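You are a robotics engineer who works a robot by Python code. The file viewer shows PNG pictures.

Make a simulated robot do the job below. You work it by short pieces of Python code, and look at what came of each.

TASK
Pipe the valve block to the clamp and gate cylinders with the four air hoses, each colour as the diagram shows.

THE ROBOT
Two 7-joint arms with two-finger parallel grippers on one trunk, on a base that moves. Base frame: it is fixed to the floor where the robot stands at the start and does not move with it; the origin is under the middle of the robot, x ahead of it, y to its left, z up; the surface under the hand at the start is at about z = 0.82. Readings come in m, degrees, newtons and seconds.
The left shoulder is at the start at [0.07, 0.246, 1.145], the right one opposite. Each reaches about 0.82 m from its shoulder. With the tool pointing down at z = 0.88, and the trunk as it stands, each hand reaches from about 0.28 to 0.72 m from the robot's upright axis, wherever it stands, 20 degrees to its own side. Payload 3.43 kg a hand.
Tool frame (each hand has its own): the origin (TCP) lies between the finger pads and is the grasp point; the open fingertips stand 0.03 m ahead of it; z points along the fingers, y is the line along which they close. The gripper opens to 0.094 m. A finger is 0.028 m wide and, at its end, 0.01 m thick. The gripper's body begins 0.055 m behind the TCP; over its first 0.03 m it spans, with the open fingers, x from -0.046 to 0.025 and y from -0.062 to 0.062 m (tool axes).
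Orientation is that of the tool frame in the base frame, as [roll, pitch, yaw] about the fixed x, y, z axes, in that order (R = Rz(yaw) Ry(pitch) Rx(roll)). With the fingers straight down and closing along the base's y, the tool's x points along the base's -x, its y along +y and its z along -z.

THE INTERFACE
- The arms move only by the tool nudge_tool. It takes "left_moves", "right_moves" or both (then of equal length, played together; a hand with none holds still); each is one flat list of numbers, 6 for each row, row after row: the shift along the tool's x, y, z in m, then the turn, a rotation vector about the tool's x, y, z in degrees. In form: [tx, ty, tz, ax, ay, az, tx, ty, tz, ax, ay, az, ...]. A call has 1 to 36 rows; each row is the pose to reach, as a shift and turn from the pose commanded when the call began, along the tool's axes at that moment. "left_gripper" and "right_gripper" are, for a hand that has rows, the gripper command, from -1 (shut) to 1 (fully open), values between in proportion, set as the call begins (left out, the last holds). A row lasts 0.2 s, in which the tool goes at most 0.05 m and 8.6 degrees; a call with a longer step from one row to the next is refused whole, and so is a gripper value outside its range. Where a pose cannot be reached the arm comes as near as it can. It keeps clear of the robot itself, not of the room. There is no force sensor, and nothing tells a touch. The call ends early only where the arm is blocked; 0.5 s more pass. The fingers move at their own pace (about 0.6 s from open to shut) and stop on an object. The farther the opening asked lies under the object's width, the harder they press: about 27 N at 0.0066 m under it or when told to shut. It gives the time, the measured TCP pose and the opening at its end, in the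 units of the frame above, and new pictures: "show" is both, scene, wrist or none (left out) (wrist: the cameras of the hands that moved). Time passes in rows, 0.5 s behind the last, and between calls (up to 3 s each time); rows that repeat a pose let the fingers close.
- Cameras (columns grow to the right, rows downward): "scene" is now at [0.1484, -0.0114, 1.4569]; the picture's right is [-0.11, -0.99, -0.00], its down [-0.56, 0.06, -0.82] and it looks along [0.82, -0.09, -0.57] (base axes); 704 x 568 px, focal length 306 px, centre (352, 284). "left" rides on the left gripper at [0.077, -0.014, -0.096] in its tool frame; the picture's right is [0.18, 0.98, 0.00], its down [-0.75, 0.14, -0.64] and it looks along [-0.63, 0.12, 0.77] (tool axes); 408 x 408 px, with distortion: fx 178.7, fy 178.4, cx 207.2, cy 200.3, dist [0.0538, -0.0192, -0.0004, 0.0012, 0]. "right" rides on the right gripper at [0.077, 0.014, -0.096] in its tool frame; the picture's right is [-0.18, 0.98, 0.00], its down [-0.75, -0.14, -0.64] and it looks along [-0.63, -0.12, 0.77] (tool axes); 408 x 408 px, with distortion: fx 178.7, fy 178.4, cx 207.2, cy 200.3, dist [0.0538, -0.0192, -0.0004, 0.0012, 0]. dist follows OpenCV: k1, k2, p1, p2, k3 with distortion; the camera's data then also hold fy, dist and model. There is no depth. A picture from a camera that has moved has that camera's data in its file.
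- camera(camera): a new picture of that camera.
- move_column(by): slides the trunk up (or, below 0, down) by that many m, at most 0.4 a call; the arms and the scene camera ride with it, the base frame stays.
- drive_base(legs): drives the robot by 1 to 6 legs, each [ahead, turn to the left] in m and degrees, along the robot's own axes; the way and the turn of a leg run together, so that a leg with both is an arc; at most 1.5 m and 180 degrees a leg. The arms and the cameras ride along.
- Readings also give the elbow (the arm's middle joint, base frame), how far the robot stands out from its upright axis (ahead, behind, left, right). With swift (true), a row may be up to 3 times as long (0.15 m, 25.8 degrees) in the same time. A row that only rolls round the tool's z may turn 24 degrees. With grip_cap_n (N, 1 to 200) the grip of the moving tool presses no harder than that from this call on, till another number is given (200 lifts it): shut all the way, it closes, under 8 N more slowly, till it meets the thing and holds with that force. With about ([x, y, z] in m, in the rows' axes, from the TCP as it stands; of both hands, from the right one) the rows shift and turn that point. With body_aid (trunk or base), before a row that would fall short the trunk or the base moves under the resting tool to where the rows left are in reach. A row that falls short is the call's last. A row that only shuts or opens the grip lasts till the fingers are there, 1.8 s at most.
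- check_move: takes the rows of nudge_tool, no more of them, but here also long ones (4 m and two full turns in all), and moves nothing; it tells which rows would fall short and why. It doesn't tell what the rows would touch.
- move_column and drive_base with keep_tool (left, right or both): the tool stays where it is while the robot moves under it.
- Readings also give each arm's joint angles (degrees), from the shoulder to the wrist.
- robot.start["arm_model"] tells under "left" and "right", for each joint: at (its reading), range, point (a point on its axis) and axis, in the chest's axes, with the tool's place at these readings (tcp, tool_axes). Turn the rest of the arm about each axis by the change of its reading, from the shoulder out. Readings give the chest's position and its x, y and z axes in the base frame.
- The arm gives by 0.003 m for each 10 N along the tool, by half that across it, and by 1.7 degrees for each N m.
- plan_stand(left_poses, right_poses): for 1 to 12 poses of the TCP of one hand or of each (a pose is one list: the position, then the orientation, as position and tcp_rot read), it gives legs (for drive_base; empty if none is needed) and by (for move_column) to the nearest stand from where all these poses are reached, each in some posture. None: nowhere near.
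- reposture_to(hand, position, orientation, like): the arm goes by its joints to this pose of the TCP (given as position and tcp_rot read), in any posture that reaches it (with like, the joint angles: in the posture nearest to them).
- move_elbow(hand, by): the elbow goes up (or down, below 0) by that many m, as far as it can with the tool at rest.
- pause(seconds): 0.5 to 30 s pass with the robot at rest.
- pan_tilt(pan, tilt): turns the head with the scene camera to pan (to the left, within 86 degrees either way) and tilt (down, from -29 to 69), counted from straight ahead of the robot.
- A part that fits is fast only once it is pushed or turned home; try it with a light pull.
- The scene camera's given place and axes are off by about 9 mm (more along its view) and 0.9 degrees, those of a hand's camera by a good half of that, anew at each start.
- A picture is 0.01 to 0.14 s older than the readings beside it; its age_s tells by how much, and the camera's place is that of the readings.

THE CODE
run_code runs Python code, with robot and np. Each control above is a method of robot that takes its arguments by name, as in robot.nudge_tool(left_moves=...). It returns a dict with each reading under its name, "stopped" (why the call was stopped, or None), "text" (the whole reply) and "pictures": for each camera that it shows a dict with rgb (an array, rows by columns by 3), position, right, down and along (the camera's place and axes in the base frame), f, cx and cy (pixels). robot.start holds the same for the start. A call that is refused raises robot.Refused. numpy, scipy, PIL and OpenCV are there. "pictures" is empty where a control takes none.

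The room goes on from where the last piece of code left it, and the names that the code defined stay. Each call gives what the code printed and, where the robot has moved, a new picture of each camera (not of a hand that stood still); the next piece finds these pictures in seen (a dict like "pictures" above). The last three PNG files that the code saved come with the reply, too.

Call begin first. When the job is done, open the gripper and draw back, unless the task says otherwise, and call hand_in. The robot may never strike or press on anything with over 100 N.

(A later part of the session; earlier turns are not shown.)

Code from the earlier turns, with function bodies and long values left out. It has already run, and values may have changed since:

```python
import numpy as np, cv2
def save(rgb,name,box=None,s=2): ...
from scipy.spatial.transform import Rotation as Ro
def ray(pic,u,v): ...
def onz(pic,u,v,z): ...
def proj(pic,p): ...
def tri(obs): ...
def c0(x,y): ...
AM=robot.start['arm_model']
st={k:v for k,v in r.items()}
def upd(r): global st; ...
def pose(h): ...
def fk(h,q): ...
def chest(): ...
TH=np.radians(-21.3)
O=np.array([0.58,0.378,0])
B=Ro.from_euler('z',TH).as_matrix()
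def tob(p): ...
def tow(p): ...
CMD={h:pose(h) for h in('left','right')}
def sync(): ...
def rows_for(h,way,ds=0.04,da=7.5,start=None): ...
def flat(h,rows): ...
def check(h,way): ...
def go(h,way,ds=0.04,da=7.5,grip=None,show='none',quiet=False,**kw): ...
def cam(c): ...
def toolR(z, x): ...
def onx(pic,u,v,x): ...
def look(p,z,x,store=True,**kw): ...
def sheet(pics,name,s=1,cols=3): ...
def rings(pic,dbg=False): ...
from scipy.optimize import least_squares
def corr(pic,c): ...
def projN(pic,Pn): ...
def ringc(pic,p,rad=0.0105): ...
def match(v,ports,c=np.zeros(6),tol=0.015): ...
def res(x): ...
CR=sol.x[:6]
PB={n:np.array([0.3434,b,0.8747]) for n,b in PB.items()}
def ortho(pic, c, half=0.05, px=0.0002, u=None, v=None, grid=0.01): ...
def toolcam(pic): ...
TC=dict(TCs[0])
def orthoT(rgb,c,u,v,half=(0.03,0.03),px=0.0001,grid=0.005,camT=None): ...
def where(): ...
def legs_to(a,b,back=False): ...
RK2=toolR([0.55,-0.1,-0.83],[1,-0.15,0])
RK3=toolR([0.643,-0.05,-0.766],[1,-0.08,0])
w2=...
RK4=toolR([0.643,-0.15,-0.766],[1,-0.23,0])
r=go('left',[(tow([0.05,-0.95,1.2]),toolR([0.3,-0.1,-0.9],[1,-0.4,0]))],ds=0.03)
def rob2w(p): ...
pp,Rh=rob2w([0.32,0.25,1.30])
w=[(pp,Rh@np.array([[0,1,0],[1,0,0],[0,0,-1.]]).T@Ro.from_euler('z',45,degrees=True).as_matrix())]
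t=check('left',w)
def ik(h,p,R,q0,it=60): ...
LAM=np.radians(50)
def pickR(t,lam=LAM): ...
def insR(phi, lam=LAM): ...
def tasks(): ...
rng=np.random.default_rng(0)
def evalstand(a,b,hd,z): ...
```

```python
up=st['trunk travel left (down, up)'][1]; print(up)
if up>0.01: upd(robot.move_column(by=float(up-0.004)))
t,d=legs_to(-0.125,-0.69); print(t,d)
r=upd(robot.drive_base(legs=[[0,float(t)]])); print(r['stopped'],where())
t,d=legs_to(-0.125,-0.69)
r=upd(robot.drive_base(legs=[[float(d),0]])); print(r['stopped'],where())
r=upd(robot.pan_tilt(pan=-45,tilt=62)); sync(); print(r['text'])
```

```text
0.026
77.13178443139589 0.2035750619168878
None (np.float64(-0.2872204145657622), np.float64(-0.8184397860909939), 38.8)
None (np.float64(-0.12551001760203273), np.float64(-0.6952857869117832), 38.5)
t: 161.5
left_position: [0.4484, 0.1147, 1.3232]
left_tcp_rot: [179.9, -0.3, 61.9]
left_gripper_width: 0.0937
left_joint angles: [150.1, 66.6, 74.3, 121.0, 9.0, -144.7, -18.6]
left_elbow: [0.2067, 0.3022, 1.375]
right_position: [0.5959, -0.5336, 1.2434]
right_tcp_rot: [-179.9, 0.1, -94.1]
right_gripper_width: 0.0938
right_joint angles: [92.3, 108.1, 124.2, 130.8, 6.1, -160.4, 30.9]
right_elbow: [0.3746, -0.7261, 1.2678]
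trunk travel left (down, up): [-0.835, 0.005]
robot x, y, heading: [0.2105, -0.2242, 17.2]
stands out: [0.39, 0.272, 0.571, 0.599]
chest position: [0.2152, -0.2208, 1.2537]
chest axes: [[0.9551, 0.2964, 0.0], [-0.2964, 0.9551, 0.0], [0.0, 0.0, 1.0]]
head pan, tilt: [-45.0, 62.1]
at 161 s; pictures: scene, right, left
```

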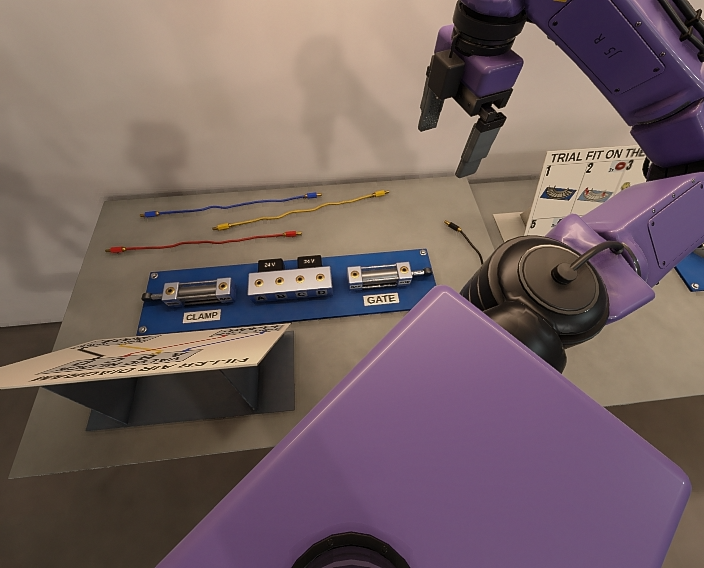

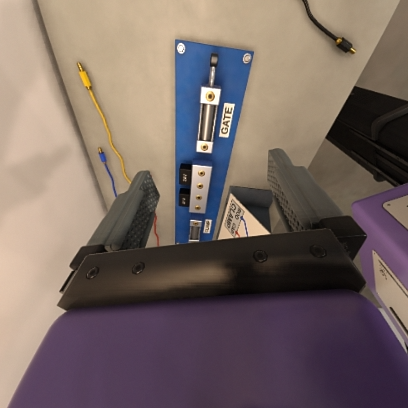

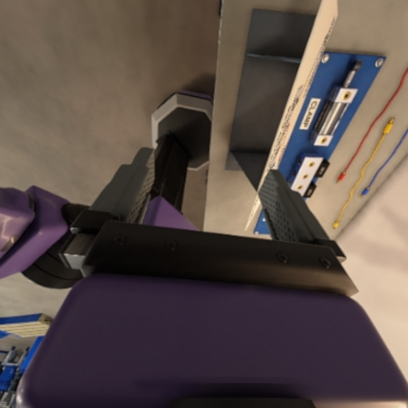

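```python
r=upd(robot.drive_base(legs=[[0,-26]])); print(r['stopped'],where()); sync()
r=upd(robot.pan_tilt(pan=-20,tilt=60)); sync()
def rcam():
    pic=cam('right'); pic['tool']=pose('right'); return pic
def relocate(pics,apply=True,tol=0.018,fixyaw=False):
    global O,B,TH
    ob=[(corr(v,CR),n,xy) for v in pics for n,xy,s in match(v,{n:tow(p) for n,p in PB.items()},CR,tol) if 0.88<s<1.12]
    cen=np.array([0.3434,-0.5627,0])
    def pt(x,n): return tow(Ro.from_euler('z',x[3]).as_matrix()@(PB[n]-cen)+cen+x[:3])
    def f(x): return np.concatenate([(ringc(v,pt(x,n))[0]-xy) for v,n,xy in ob]+[[x[2]/0.002*0.3,x[3]/(0.0002 if fixyaw else 0.02)*0.3]])
    s=least_squares(f,np.zeros(4),loss='soft_l1',f_scale=0.4,x_scale=0.001)
    print('n',len(ob),[o[1] for o in ob],'shift mm',(s.x[:3]*1000).round(2),'yaw',np.degrees(s.x[3]).round(2),'rms',np.sqrt(np.mean(s.fun**2)).round(2))
    if apply:
        cw=tow(cen+s.x[:3]); TH+=s.x[3]; B=Ro.from_euler('z',TH).as_matrix(); O=cw-B@cen
    return s.x
relocate([rcam()],apply=False)
print(tob(pose('right')[0]),st['right_joint angles'])
S5=cam('scene')
sheet([ortho(S5,[0.35,-0.9,0.828],(0.3,0.35),px=0.001,grid=0.05)],'a.png',1,1)
```

```text
None (np.float64(-0.1253256401484009), np.float64(-0.6869493605218608), 12.8)
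n 1 ['gR'] shift mm [ 0.2  -0.92 -0.  ] yaw -0.0 rms 0.0
[ 0.2329 -1.031   1.2431] [92.3, 108.1, 124.2, 130.8, 6.1, -160.3, 30.9]
at 165 s; pictures: scene, right, left, a.png
```

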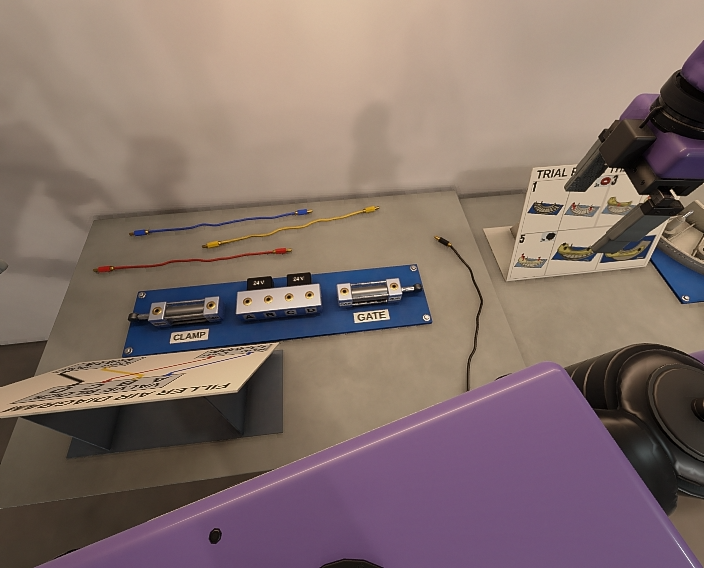

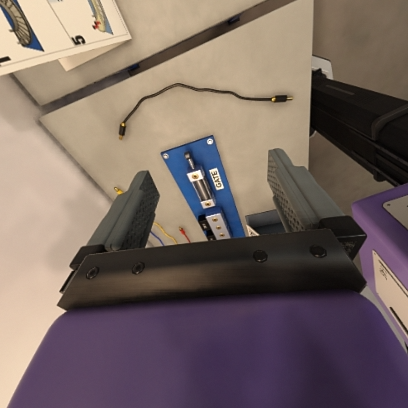

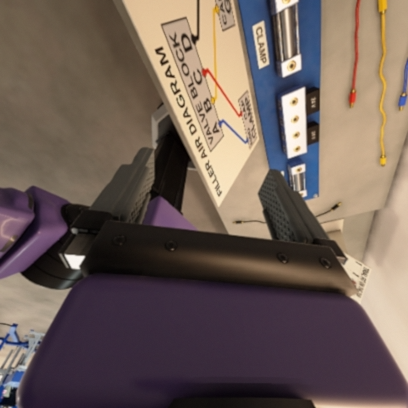

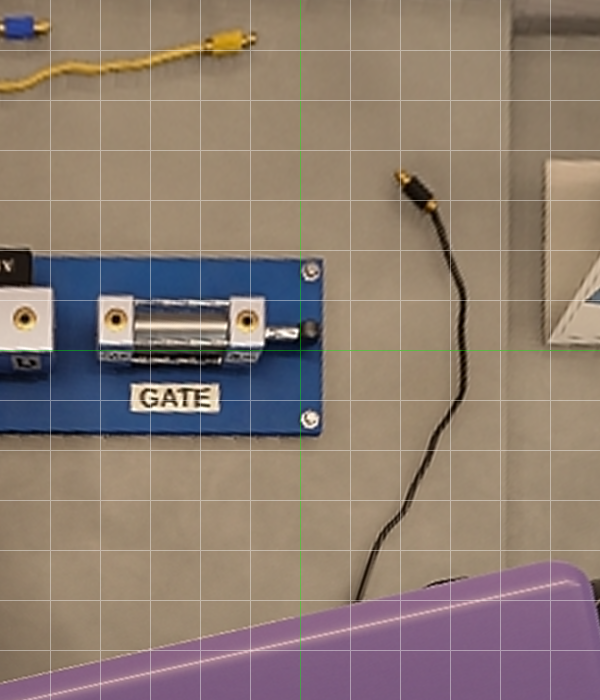

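```python
def plugview(pic,c,t,half=(0.045,0.03),px=0.0001,z=None):
    t=np.array([t[0],t[1],0.]);t/=np.linalg.norm(t); n=np.cross([0,0,1],t)
    return ortho(corr(pic,CR),[c[0],c[1],0.8275 if z is None else z],half,px,u=t,v=n,grid=0.005)
ALONG=0.021
def pickP(c,t,z):
    t=np.array([t[0],t[1],0.]);t/=np.linalg.norm(t); return tow(np.array([c[0],c[1],z])-ALONG*t)
c=[0.068,-0.952]; t=[-1,0.2]
w=[(tow([0.2,-0.98,1.05]),toolR([-0.2,0,-1],[-1,0,0])),(pickP(c,t,0.90),pickR(t))]
tx=check('right',w+[(pickP(c,t,0.85),pickR(t))]); print(tx)
if 'every row' in tx:
    r=go('right',w,ds=0.03,da=6,grip=-0.1)
    v=rcam(); save(plugview(v,c,t),'a.png',None,1)
```

```text
right hand would fall short: row 1 (row 1: joint 4 at its end (1 is at the shoulder); short by 0.055 m and 21.0 degrees; another posture of the arm reaches the last pose; with body_aid the robot looks for a place from which the rows are in reach)
at 165 s; pictures: scene
```

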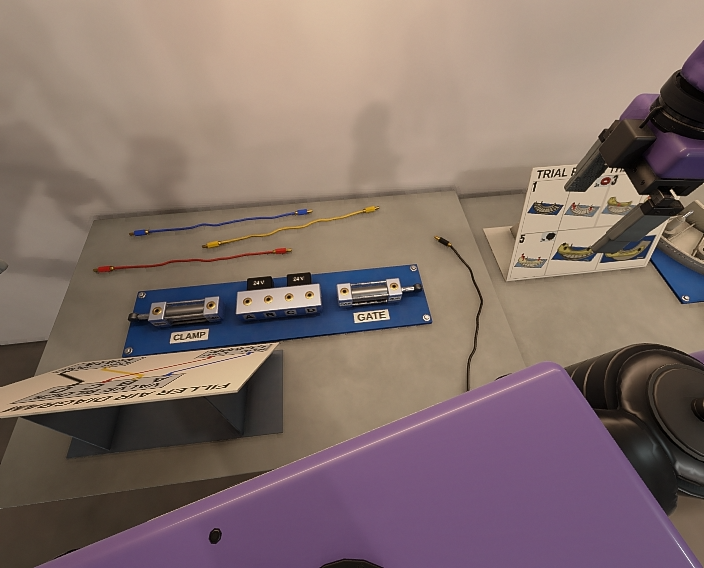

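```python
w=[(tow([0.36,-0.93,1.12]),toolR([0,0,-1],[-0.7,-0.7,0])),(tow([0.26,-0.95,0.98]),toolR([-0.45,0.05,-1],[-1,0,0])),(pickP(c,t,0.90),pickR(t))]
tx=check('right',w+[(pickP(c,t,0.85),pickR(t))]); print(tx)
if 'every row' in tx:
    r=go('right',w,ds=0.03,da=6,grip=-0.1)
    v=rcam(); save(plugview(v,c,t),'a.png',None,1)
```

```text
every row is in reach
right at bench [ 0.0895 -0.9572  0.8997] err [ 0.9 -1.1 -0.3] 0.24 w 0.0425 q [69.0, 91.5, 63.3, 126.6, -47.0, -95.2, 78.8] elbow [ 0.0761 -1.1966  1.2368]
at 170 s; pictures: scene, right, a.png
```

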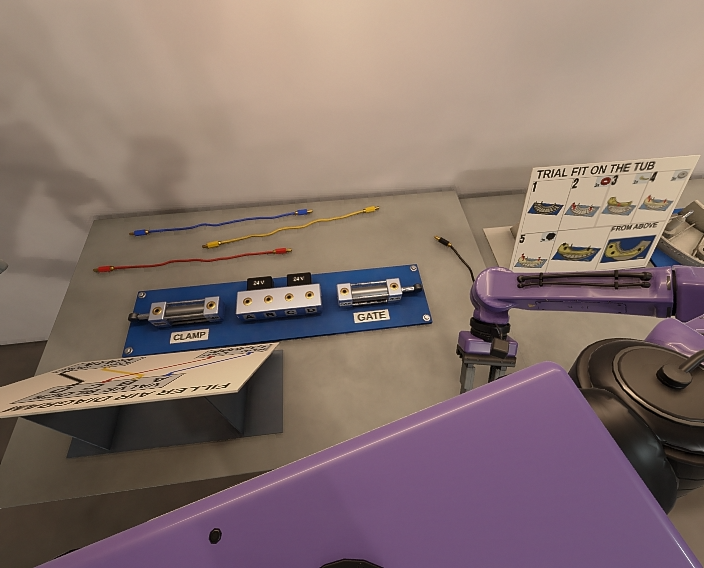

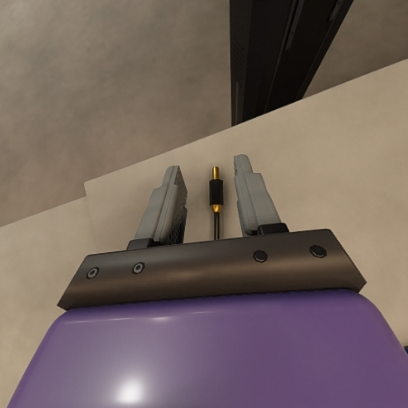

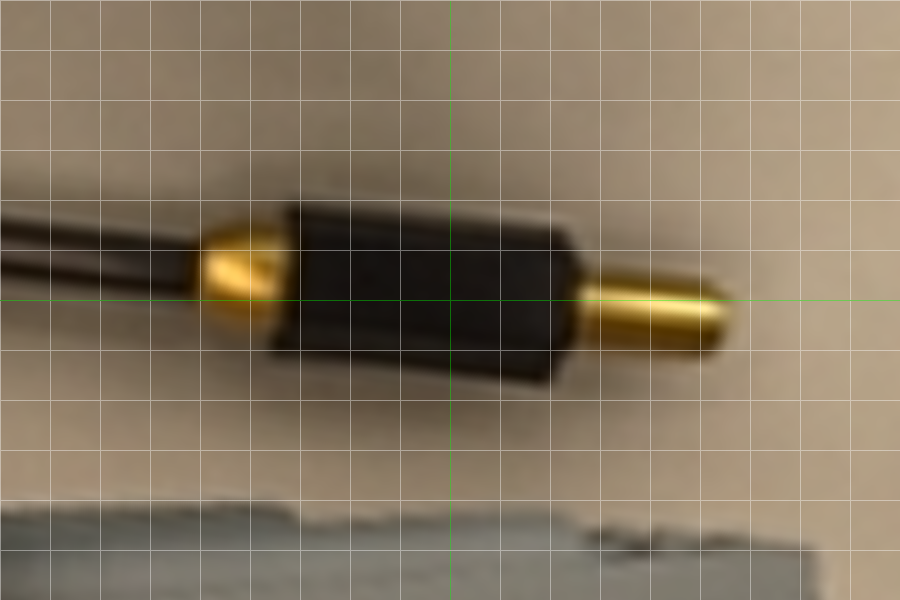

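```python
def refine(c,t,rear,tip,half=(0.045,0.03),px=0.0001):
    t=np.array([t[0],t[1]],float);t/=np.linalg.norm(t); n=np.array([-t[1],t[0]])
    f=lambda q: np.array(c[:2])+t*(q[0]*px-half[0])+n*(half[1]-q[1]*px)
    a,b=f(rear),f(tip); d=b-a; L=np.linalg.norm(d); d/=L
    print('len',round(L,4)); return (a+b)/2-d*0.0085,d
def fine(h,p,R,ds=0.004,**kw):
    # move so that the measured pose becomes (p,R)
    pm,Rm=pose(h); pc,Rc=CMD[h]
    return go(h,[(pc+(p-pm),R@Rm.T@Rc)],ds=ds,**kw)
c,t=refine(c,t,(283,279),(732,318)); print(c,t)
r=go('right',[(pickP(c,t,0.862),pickR(t))],ds=0.012)
v=rcam(); save(plugview(v,c,t),'a.png',None,1)
for z in (0.855,0.853,0.8515,0.850,0.8485,0.847):
    r=go('right',[(pickP(c,t,z),pickR(t))],ds=0.004)
    e=pose('right')[0][2]-z
    if e>0.0013: break
```

```text
len 0.0451
[ 0.0705 -0.9534] [-0.9599  0.2802]
right at bench [ 0.0929 -0.9604  0.862 ] err [ 2.3 -1.2  0. ] 0.19 w 0.0425 q [66.8, 87.2, 60.0, 119.6, -48.3, -85.9, 72.7] elbow [ 0.0936 -1.1879  1.2261]
right at bench [ 0.092  -0.9609  0.855 ] err [ 1.4 -1.6  0. ] 0.28 w 0.0425 q [66.4, 86.1, 59.5, 118.5, -48.6, -84.7, 71.9] elbow [ 0.0983 -1.1828  1.224 ]
right at bench [ 0.0921 -0.9608  0.8535] err [ 1.4 -1.5  0.5] 0.2 w 0.0425 q [66.2, 85.7, 59.4, 118.2, -48.7, -84.2, 71.5] elbow [ 0.0989 -1.1828  1.2197]
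right at bench [ 0.0904 -0.9591  0.8513] err [-0.3  0.2 -0.2] 0.1 w 0.0425 q [66.1, 85.6, 59.2, 118.1, -48.9, -83.9, 71.4] elbow [ 0.0999 -1.1845  1.226 ]
right at bench [ 0.0912 -0.9604  0.8498] err [ 0.5 -1.1 -0.2] 0.1 w 0.0425 q [66.0, 85.2, 59.1, 117.7, -48.9, -83.6, 71.1] elbow [ 0.1029 -1.1834  1.221 ]
right at bench [ 0.0912 -0.9605  0.8498] err [ 0.6 -1.2  1.3] 0.26 w 0.0424 q [66.0, 85.2, 59.1, 117.7, -48.8, -83.6, 71.0] elbow [ 0.1029 -1.1834  1.221 ]
right at bench [ 0.0914 -0.9605  0.8497] err [ 0.7 -1.2  2.7] 0.35 w 0.0424 q [66.0, 85.1, 59.0, 117.4, -48.5, -83.7, 70.8] elbow [ 0.1016 -1.1843  1.2211]
at 175 s; pictures: scene, right, a.png
```

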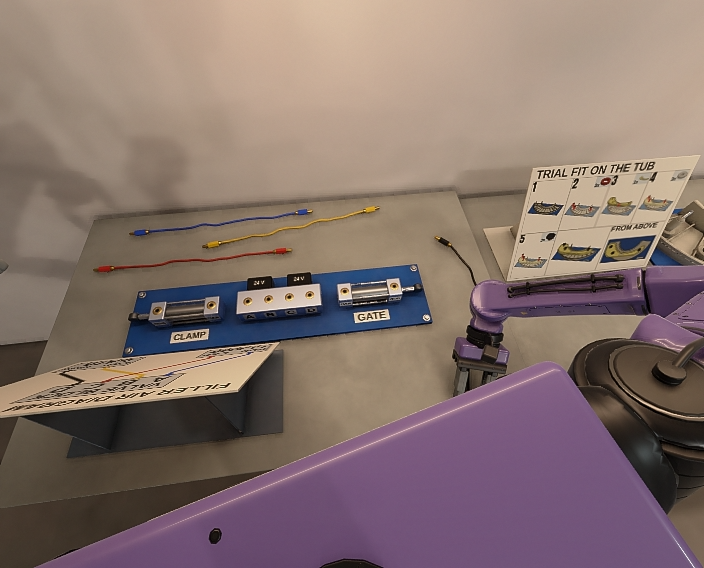

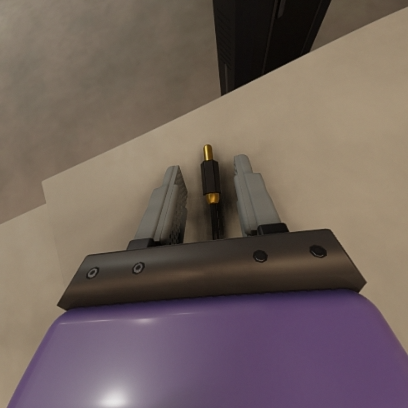

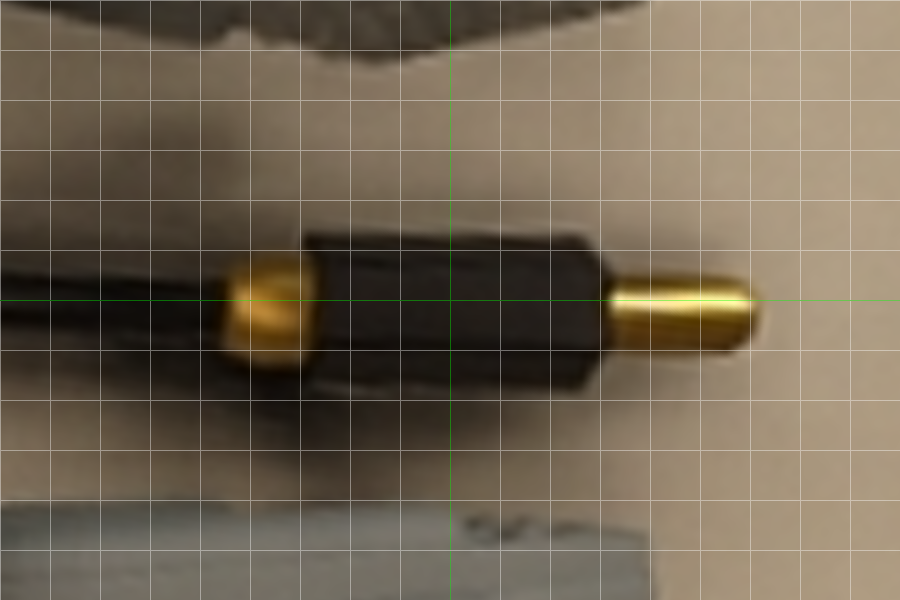

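```python
ZP=0.8503; ZAX=0.8268
r=go('right',[(pickP(c,t,ZP),pickR(t))],ds=0.004)
r=go('right',[CMD['right']]*3,grip=-0.55)
def tipframe(lam=LAM): # plug axis and the 'toward camera' direction in the tool frame
    return np.array([np.cos(lam),0,np.sin(lam)]),np.array([np.sin(lam),0,-np.cos(lam)])
TA,TU=tipframe()
G=ALONG*TA-(ZP-ZAX)*TU   # sleeve centre in tool frame
def handview(rgb,half=(0.045,0.025)): return orthoT(rgb,G,TA,[0,-1,0],half)
v0=rcam()
r=go('right',[CMD['right']]*4,grip=-1)
v1=rcam()
r=go('right',[(pickP(c,t,0.88),pickR(t))],ds=0.01)
v2=rcam()
sheet([handview(v['rgb']) for v in(v0,v1,v2)],'a.png',0.9,1)
```

```text
right at bench [ 0.0916 -0.9602  0.8505] err [ 0.9 -0.9  0.2] 0.27 w 0.0424 q [66.1, 85.4, 59.0, 117.7, -48.8, -83.7, 71.0] elbow [ 0.1012 -1.1853  1.217 ]
right at bench [ 0.0913 -0.9609  0.8498] err [ 0.6 -1.6 -0.5] 0.2 w 0.0215 q [66.1, 85.4, 58.9, 117.7, -48.9, -83.6, 71.0] elbow [ 0.1007 -1.1802  1.2207]
right at bench [ 0.0915 -0.9607  0.8499] err [ 0.9 -1.4 -0.4] 0.23 w 0.0147 q [66.1, 85.3, 58.9, 117.7, -48.8, -83.7, 71.0] elbow [ 0.0967 -1.1846  1.2207]
right at bench [ 0.092  -0.962   0.8785] err [ 1.4 -2.7 -1.5] 0.22 w 0.0147 q [69.0, 90.5, 60.2, 122.6, -47.3, -89.4, 75.1] elbow [ 0.0822 -1.1931  1.2323]
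at 178 s; pictures: scene, right, a.png
```

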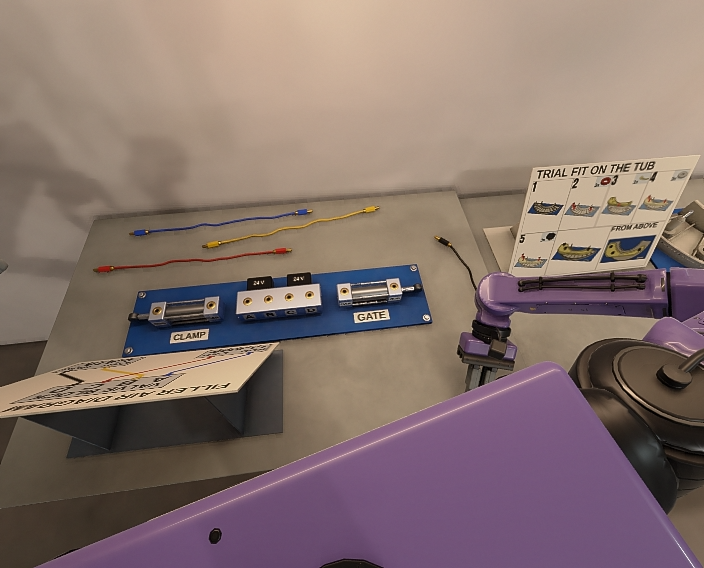

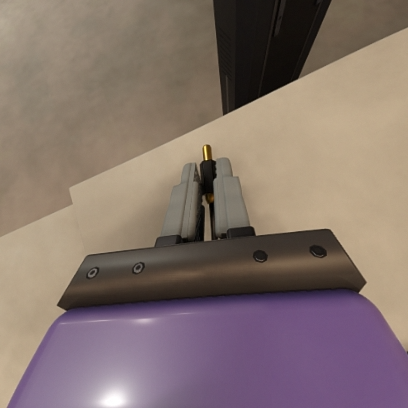

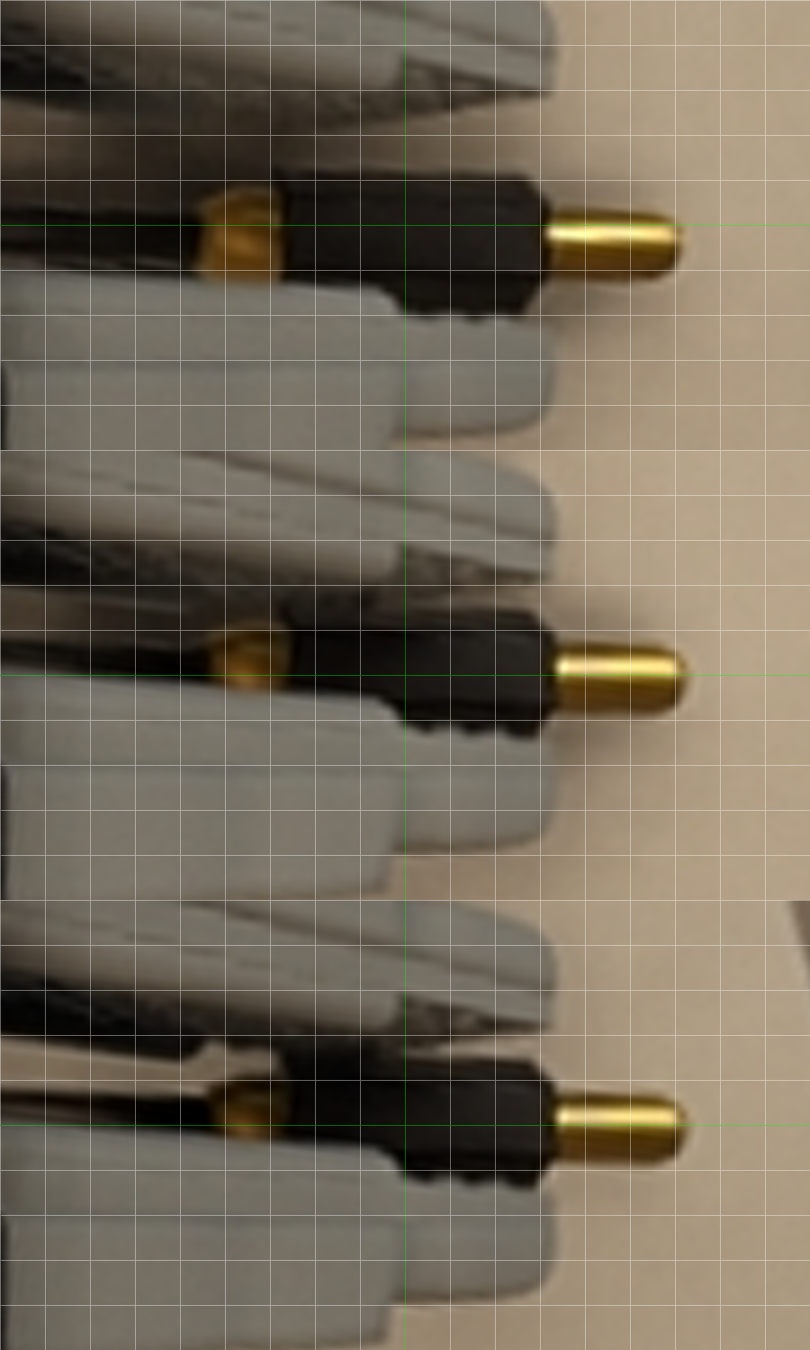

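```python
TIP=G+0.0314*TA+np.array([0,0.0005,0])
def insP(port,phi,h,off=(0,0),R=None):
    R=insR(phi) if R is None else R
    return tow(PB[port]+[off[0],off[1],h])-R@TIP
def pitchmid(phi,f):
    # between pick pose (tip toward phi) f=0 and insert pose (lean phi) f=1
    R0=pickR((np.cos(np.radians(phi)),np.sin(np.radians(phi)))); return R0@Ro.from_euler('y',-90*f,degrees=True).as_matrix()
print(np.abs(pitchmid(30,1)-insR(30)).max())
w=[(tow([0.12,-0.90,0.93]),pickR(t)),(tow([0.2,-0.79,0.98]),pitchmid(180,0.15)),(tow([0.3,-0.70,1.0]),pitchmid(205,0.55)),(insP('D',-135,0.05),insR(-135))]
tx=check('right',w+[(insP('D',-135,-0.018),insR(-135))]); print(tx)
if 'every row' in tx:
    r=go('right',w,ds=0.015,da=4)
    v=rcam(); save(v['rgb'],'a.png',(60,0,360,260),3.5)
```

```text
2.220446049250313e-16
every row is in reach
right at bench [ 0.3274 -0.654   0.9763] err [ 0.3 -2.1 -0.8] 0.34 w 0.0146 q [72.7, 50.1, 81.9, 128.7, -128.9, -67.7, 80.9] elbow [ 0.2398 -1.0703  1.1868]
at 187 s; pictures: scene, right, a.png
```

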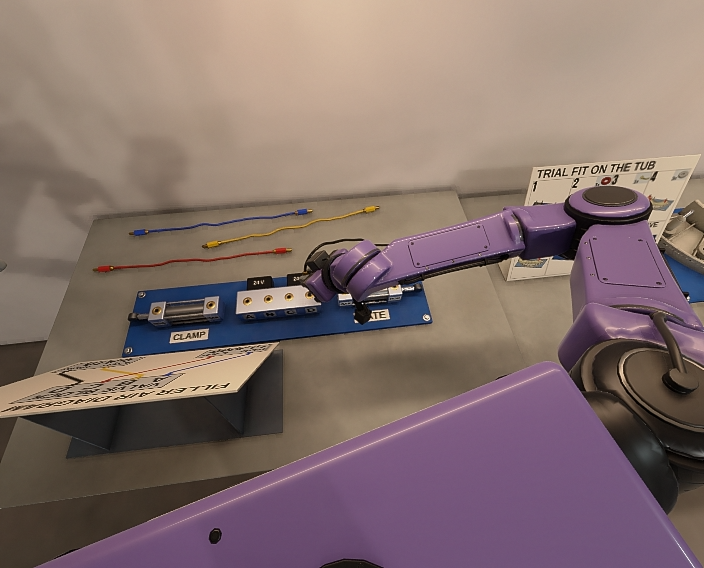

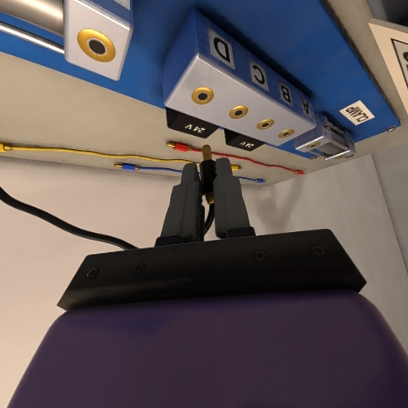

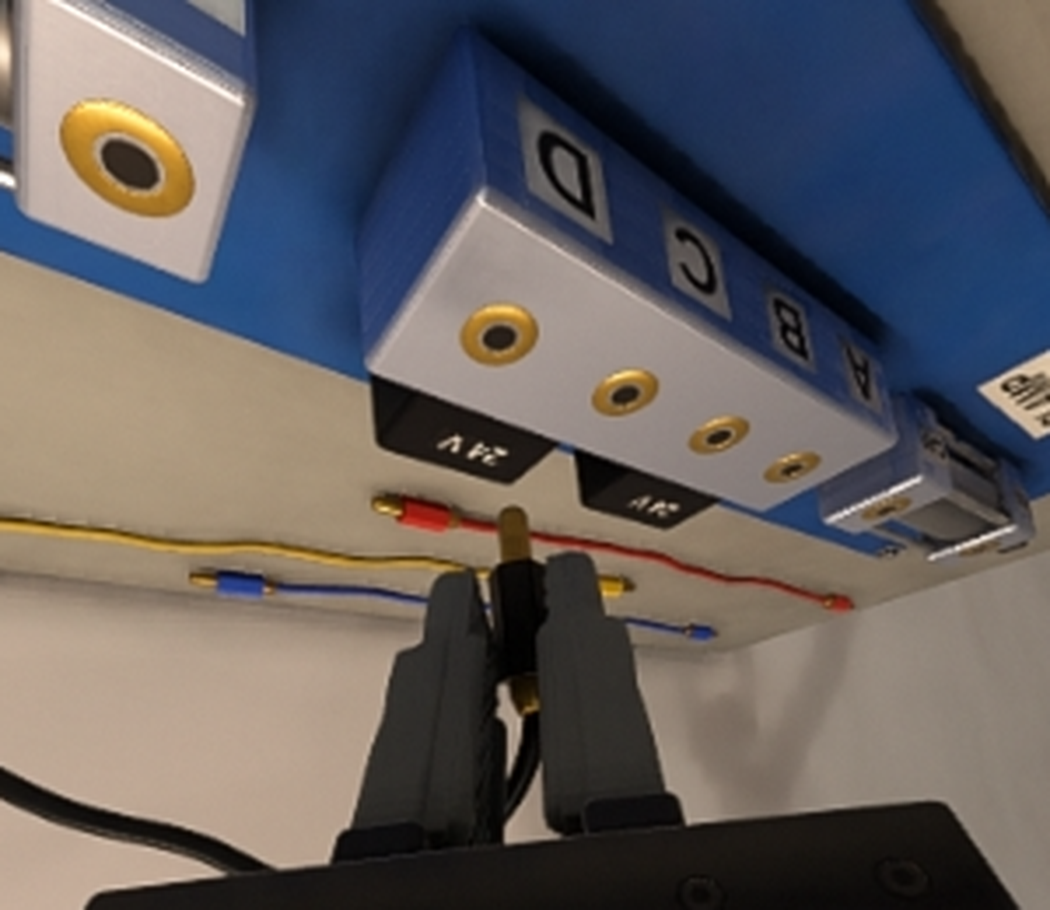

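```python
def wcam(pic):
    p,R=pic['tool']; q=dict(pic); q['position']=p+R@TC['position']
    for k in('right','down','along'): q[k]=R@TC[k]
    return q
def ringfit(camw,port,half=0.018,px=0.0002):
    im=ortho(camw,PB[port],half,px,grid=0).astype(np.float32)
    s=(im[...,0]+im[...,1])/2-im[...,2]; s=s/(im.mean(2)+25)
    n=int(0.0125/px); yy,xx=np.mgrid[-n:n+1,-n:n+1]*px; rr=np.hypot(xx,yy)
    T=cv2.GaussianBlur(((rr<0.0105)&(rr>0.005)).astype(np.float32),(0,0),2)
    m=cv2.matchTemplate(np.clip(s,0,0.35).astype(np.float32),T,cv2.TM_CCOEFF_NORMED); _,q,_,(x,y)=cv2.minMaxLoc(m)
    N=im.shape[0]; return PB[port]+[(N/2-(y+n))*px,-((x+n)-N/2)*px,0],q
def aim(port,pic=None,draw='a.png'):
    v=rcam() if pic is None else pic; cw=wcam(v); p,R=v['tool']; tip=tob(p+R@TIP)
    rp,q=ringfit(cw,port); rp2,q2=ringfit(corr(v,CR),port)
    print(port,'ring-model',((rp-PB[port])*1000).round(1),'(own pose',((rp2-PB[port])*1000).round(1),') q',round(q,2),'tip-ring mm',((tip-rp)*1000).round(1))
    if draw:
        im=ortho(cw,PB[port],0.025,0.0001,grid=0.005)
        f=lambda z:(int(250-(z[1]-PB[port][1])/0.0001),int(250-(z[0]-PB[port][0])/0.0001))
        cv2.circle(im,f(rp),105,(0,255,255),1); cv2.circle(im,f(tip),42,(255,0,0),2)
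        hv=cv2.resize(handview(v['rgb']),(900,500)); save(np.hstack([im,hv]),draw,None,1)
    return tip-rp,v
def shift(d,ds=0.004,**kw):
    return go('right',[(CMD['right'][0]+B@np.array(d,float),CMD['right'][1])],ds=ds,**kw)
e,v=aim('D')
r=shift([-e[0],-e[1],0.02-e[2]],ds=0.008)
e,v=aim('D',draw='b.png')
```

```text
D ring-model [0.4 0.  0. ] (own pose [1.6 1.6 0. ] ) q 0.85 tip-ring mm [-0.1 -2.4 49.1]
right at bench [ 0.328  -0.6508  0.947 ] err [ 0.8 -1.2 -1. ] 0.34 w 0.0146 q [68.3, 48.5, 81.3, 125.5, -134.6, -65.5, 81.2] elbow [ 0.2354 -1.0634  1.1715]
D ring-model [0.6 1.  0. ] (own pose [0.  2.2 0. ] ) q 0.84 tip-ring mm [ 0.3 -0.1 19.8]
at 188 s; pictures: scene, right, a.png, b.png
```

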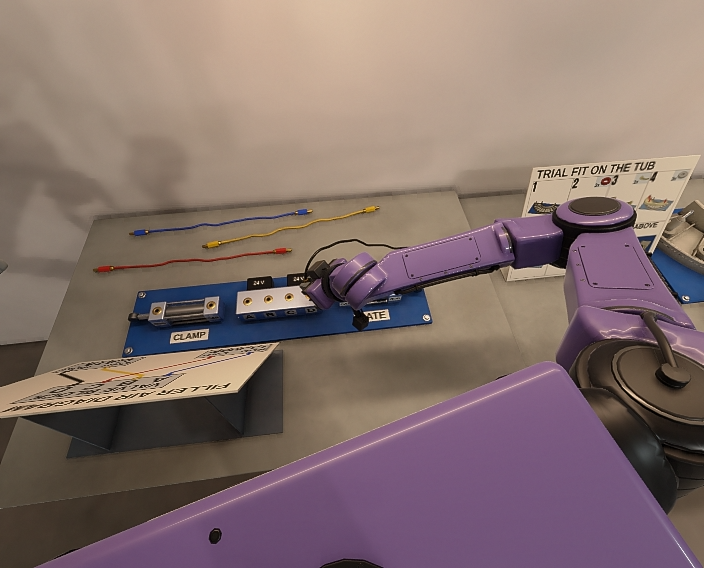

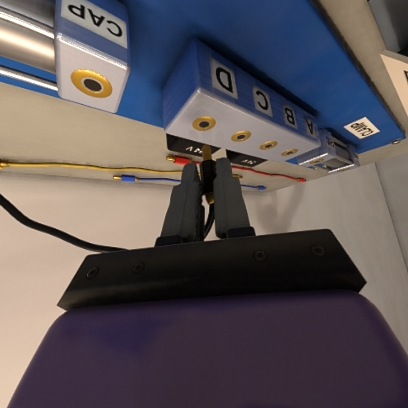

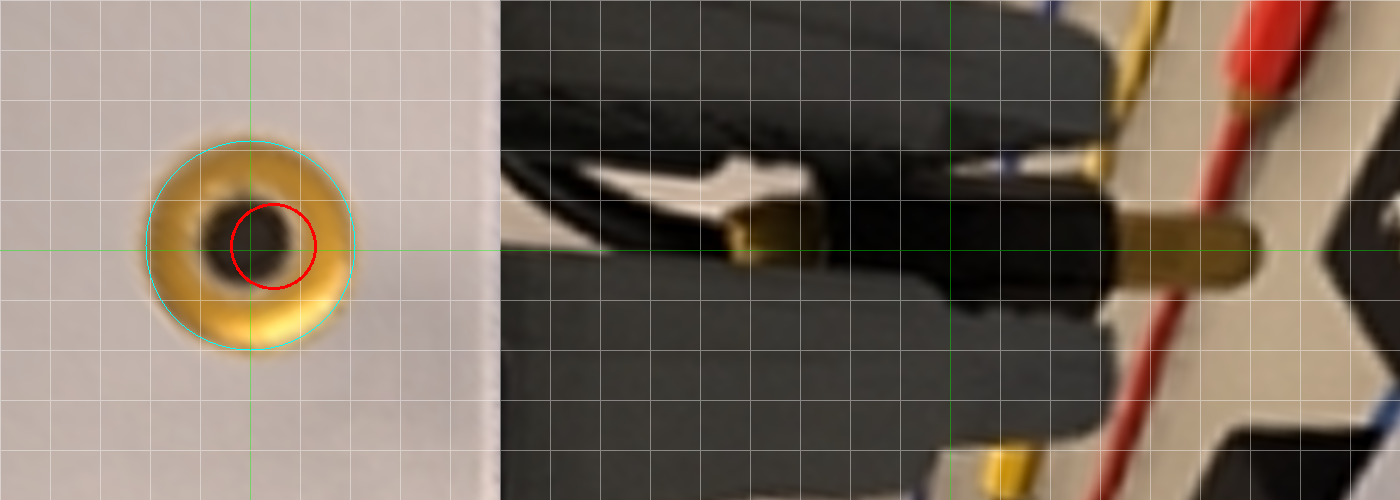

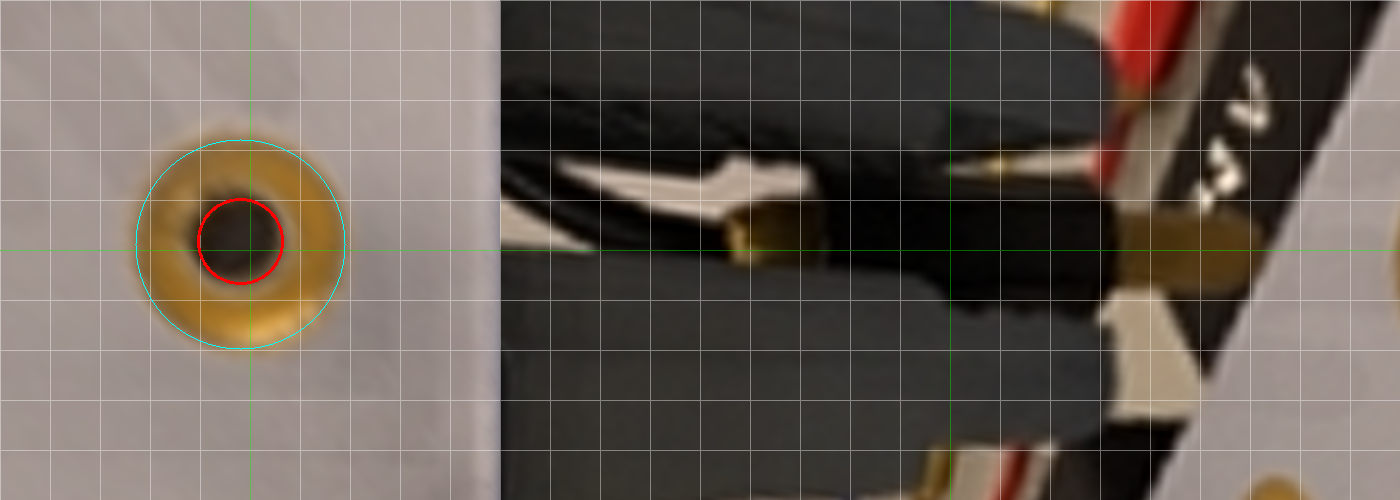

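```python
def tipb():
    p,R=pose('right'); return tob(p+R@TIP)
def tipc():
    p,R=CMD['right']; return tob(p+R@TIP)
def press(port,depths,lagmax=0.003,lag0=0.0):
    out=[]
    for d in depths:
        shift([0,0,PB[port][2]-d-lag0-tipc()[2]],ds=0.003,quiet=True)
        m=tipb()-PB[port]; lag=tipb()[2]-tipc()[2]-lag0
        print('asked depth %.1f  tip'%(d*1000),(m*1000).round(1),'lag %.1f'%(lag*1000),'w',st['right_gripper_width'])
        out.append(m)
        if lag>lagmax: break
    return out
L0=-0.0008
press('D',[-0.005,0.0,0.003,0.006,0.009,0.012],lag0=L0)
v=rcam(); save(handview(v['rgb']),'a.png',None,1)
```

```text
asked depth -5.0  tip [0.8 1.9 5.9] lag 0.9 w 0.0146
asked depth 0.0  tip [-0.  -0.   0.7] lag 0.7 w 0.0146
asked depth 3.0  tip [ 0.   0.4 -2. ] lag 1.0 w 0.0146
asked depth 6.0  tip [-0.6 -0.3 -5.1] lag 0.9 w 0.0146
asked depth 9.0  tip [-0.7  1.  -8.1] lag 0.9 w 0.0146
asked depth 12.0  tip [ -1.2  -0.2 -10.1] lag 1.9 w 0.0146
at 193 s; pictures: scene, right, a.png
```

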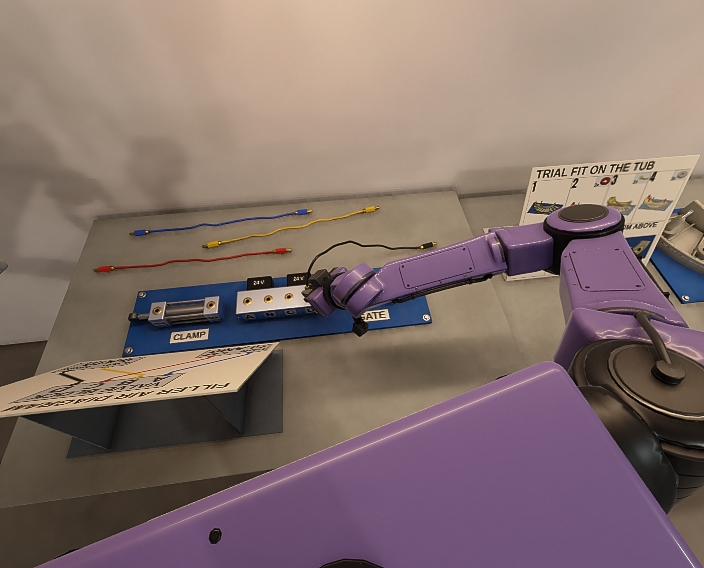

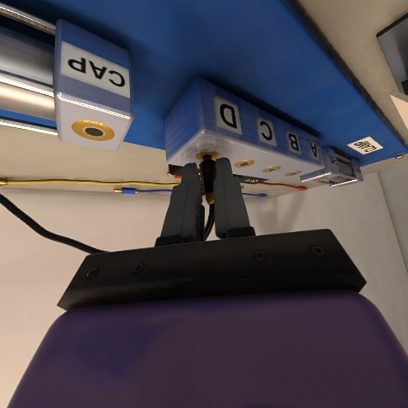

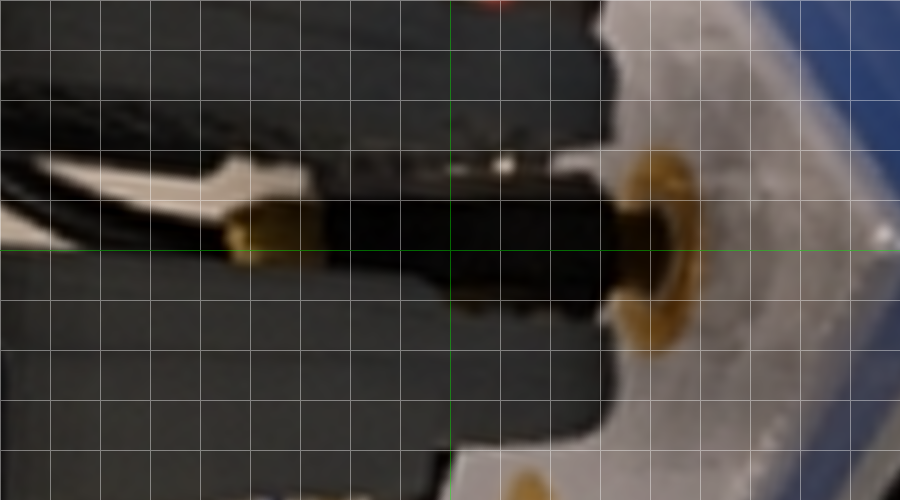

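```python
press('D',[0.014,0.016,0.018,0.020,0.022],lagmax=0.0055,lag0=L0)
v=rcam(); save(handview(v['rgb']),'a.png',None,1)
```

```text
asked depth 14.0  tip [ 0.2  0.4 -9.7] lag 4.3 w 0.0146
asked depth 16.0  tip [ -0.1   0.3 -12.1] lag 3.9 w 0.0146
asked depth 18.0  tip [ -1.7   0.3 -12. ] lag 6.0 w 0.0146
at 195 s; pictures: scene, a.png
```

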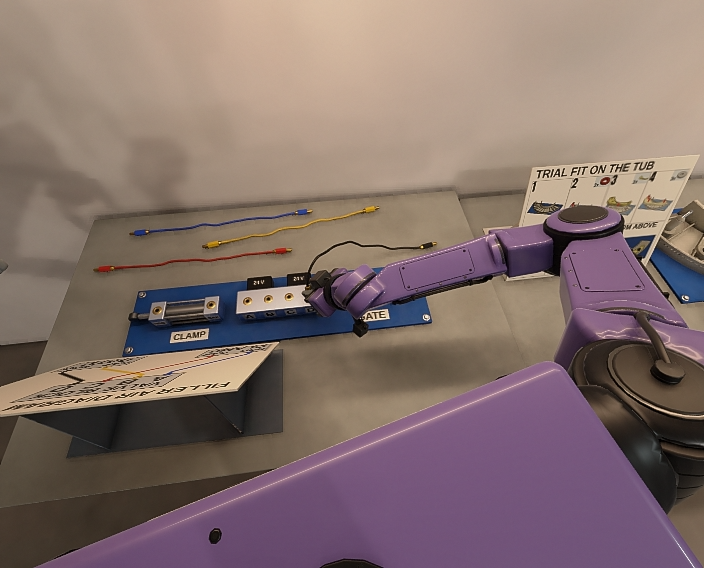

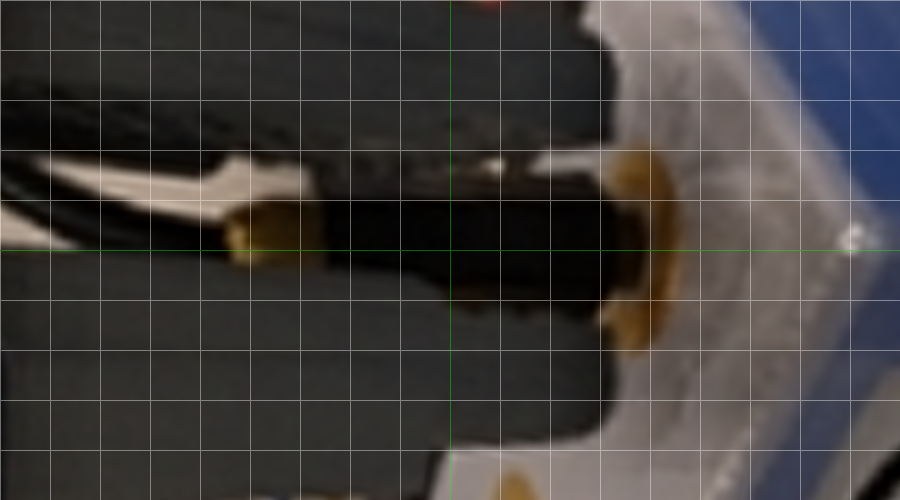

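```python
ims=[]
for d in (0.0195,0.021,0.0225):
    o=press('D',[d],lagmax=0.02,lag0=L0)
    v=rcam(); ims.append(handview(v['rgb'])[100:400])
sheet(ims,'a.png',1,1)
```

```text
asked depth 19.5  tip [ -1.7   0.4 -12.3] lag 7.2 w 0.0146
asked depth 21.0  tip [ -0.1   0.9 -17.4] lag 3.6 w 0.0146
asked depth 22.5  tip [ -0.2   0.9 -17.3] lag 5.2 w 0.0146
at 196 s; pictures: scene, right, a.png
```

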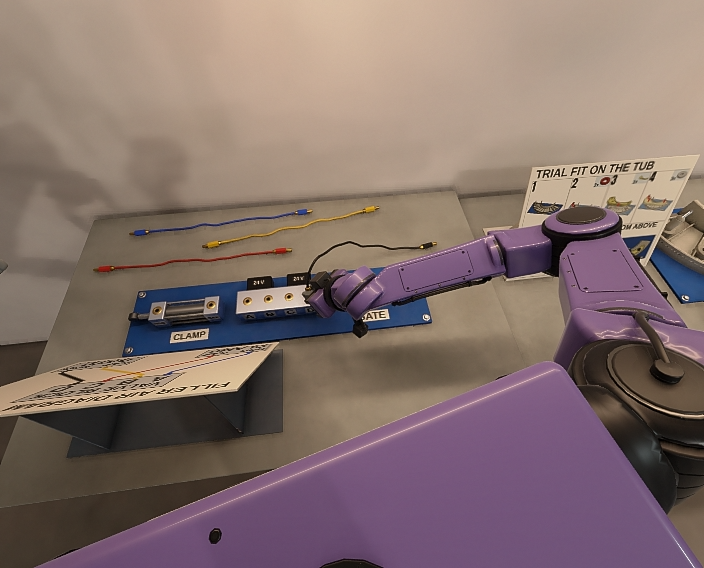

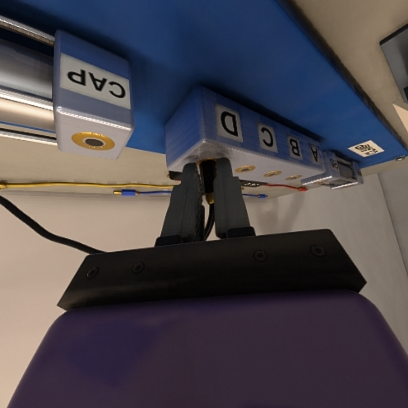

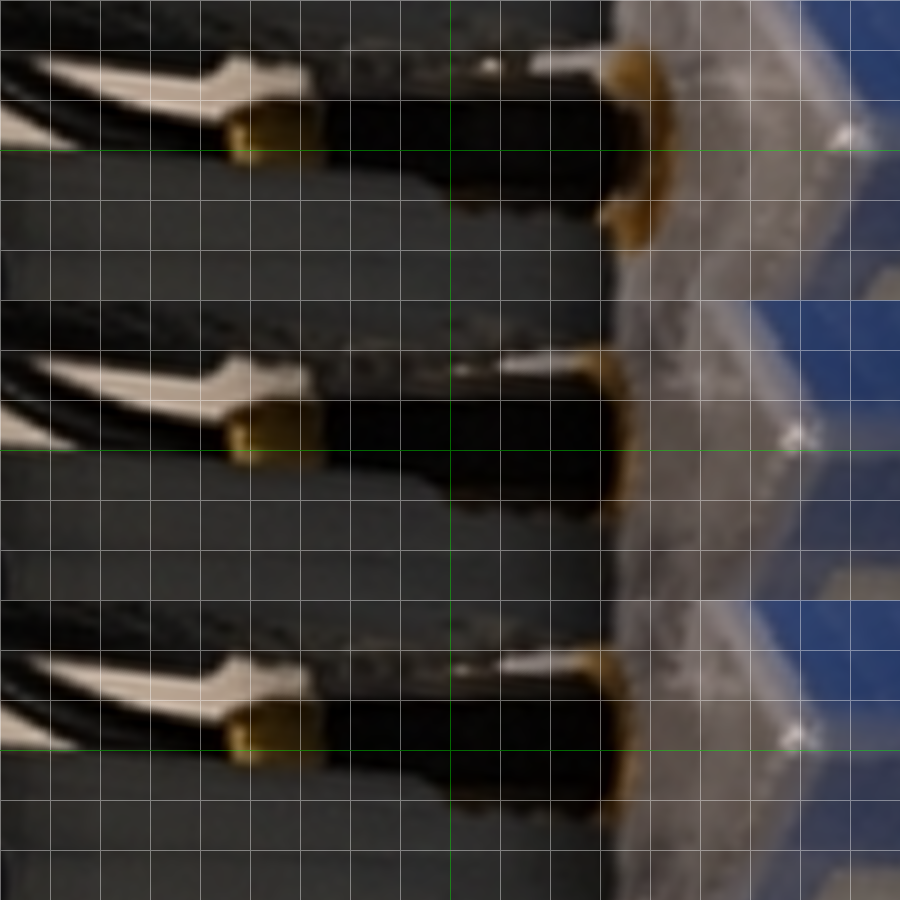

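```python
o=press('D',[0.018,0.0155,0.0140],lagmax=0.02,lag0=L0)
v=rcam(); ims=[handview(v['rgb'])[100:400]]
o=press('D',[0.018],lagmax=0.02,lag0=L0)
def release(open_=-0.45,back=0.05):
    go('right',[CMD['right']]*3,grip=open_,quiet=True)
    p,R=CMD['right']
    go('right',[(p+R@(TU*0.012)+[0,0,0.003],R),(p+R@(TU*back)+[0,0,back*0.6],R)],ds=0.008)
if o[-1][2]<-0.0155:
    release()
    v=rcam(); ims.append(handview(v['rgb'])[100:400]); save(v['rgb'],'b.png',(80,20,340,240),4)
sheet(ims,'a.png',1,1)
```

```text
asked depth 18.0  tip [ -0.1   0.9 -17.4] lag 0.6 w 0.0146
asked depth 15.5  tip [ -0.2   0.8 -17.3] lag -1.8 w 0.0146
asked depth 14.0  tip [  0.4  -0.3 -15.7] lag -1.7 w 0.0146
asked depth 18.0  tip [  0.4  -0.2 -15.7] lag 2.3 w 0.0146
right at bench [ 0.2921 -0.6857  0.9404] err [ 0.3 -0.7  0.5] 0.32 w 0.0259 q [65.0, 56.2, 79.4, 133.8, -141.1, -65.7, 83.3] elbow [ 0.2099 -1.0968  1.1722]
at 202 s; pictures: scene, right, b.png, a.png
```

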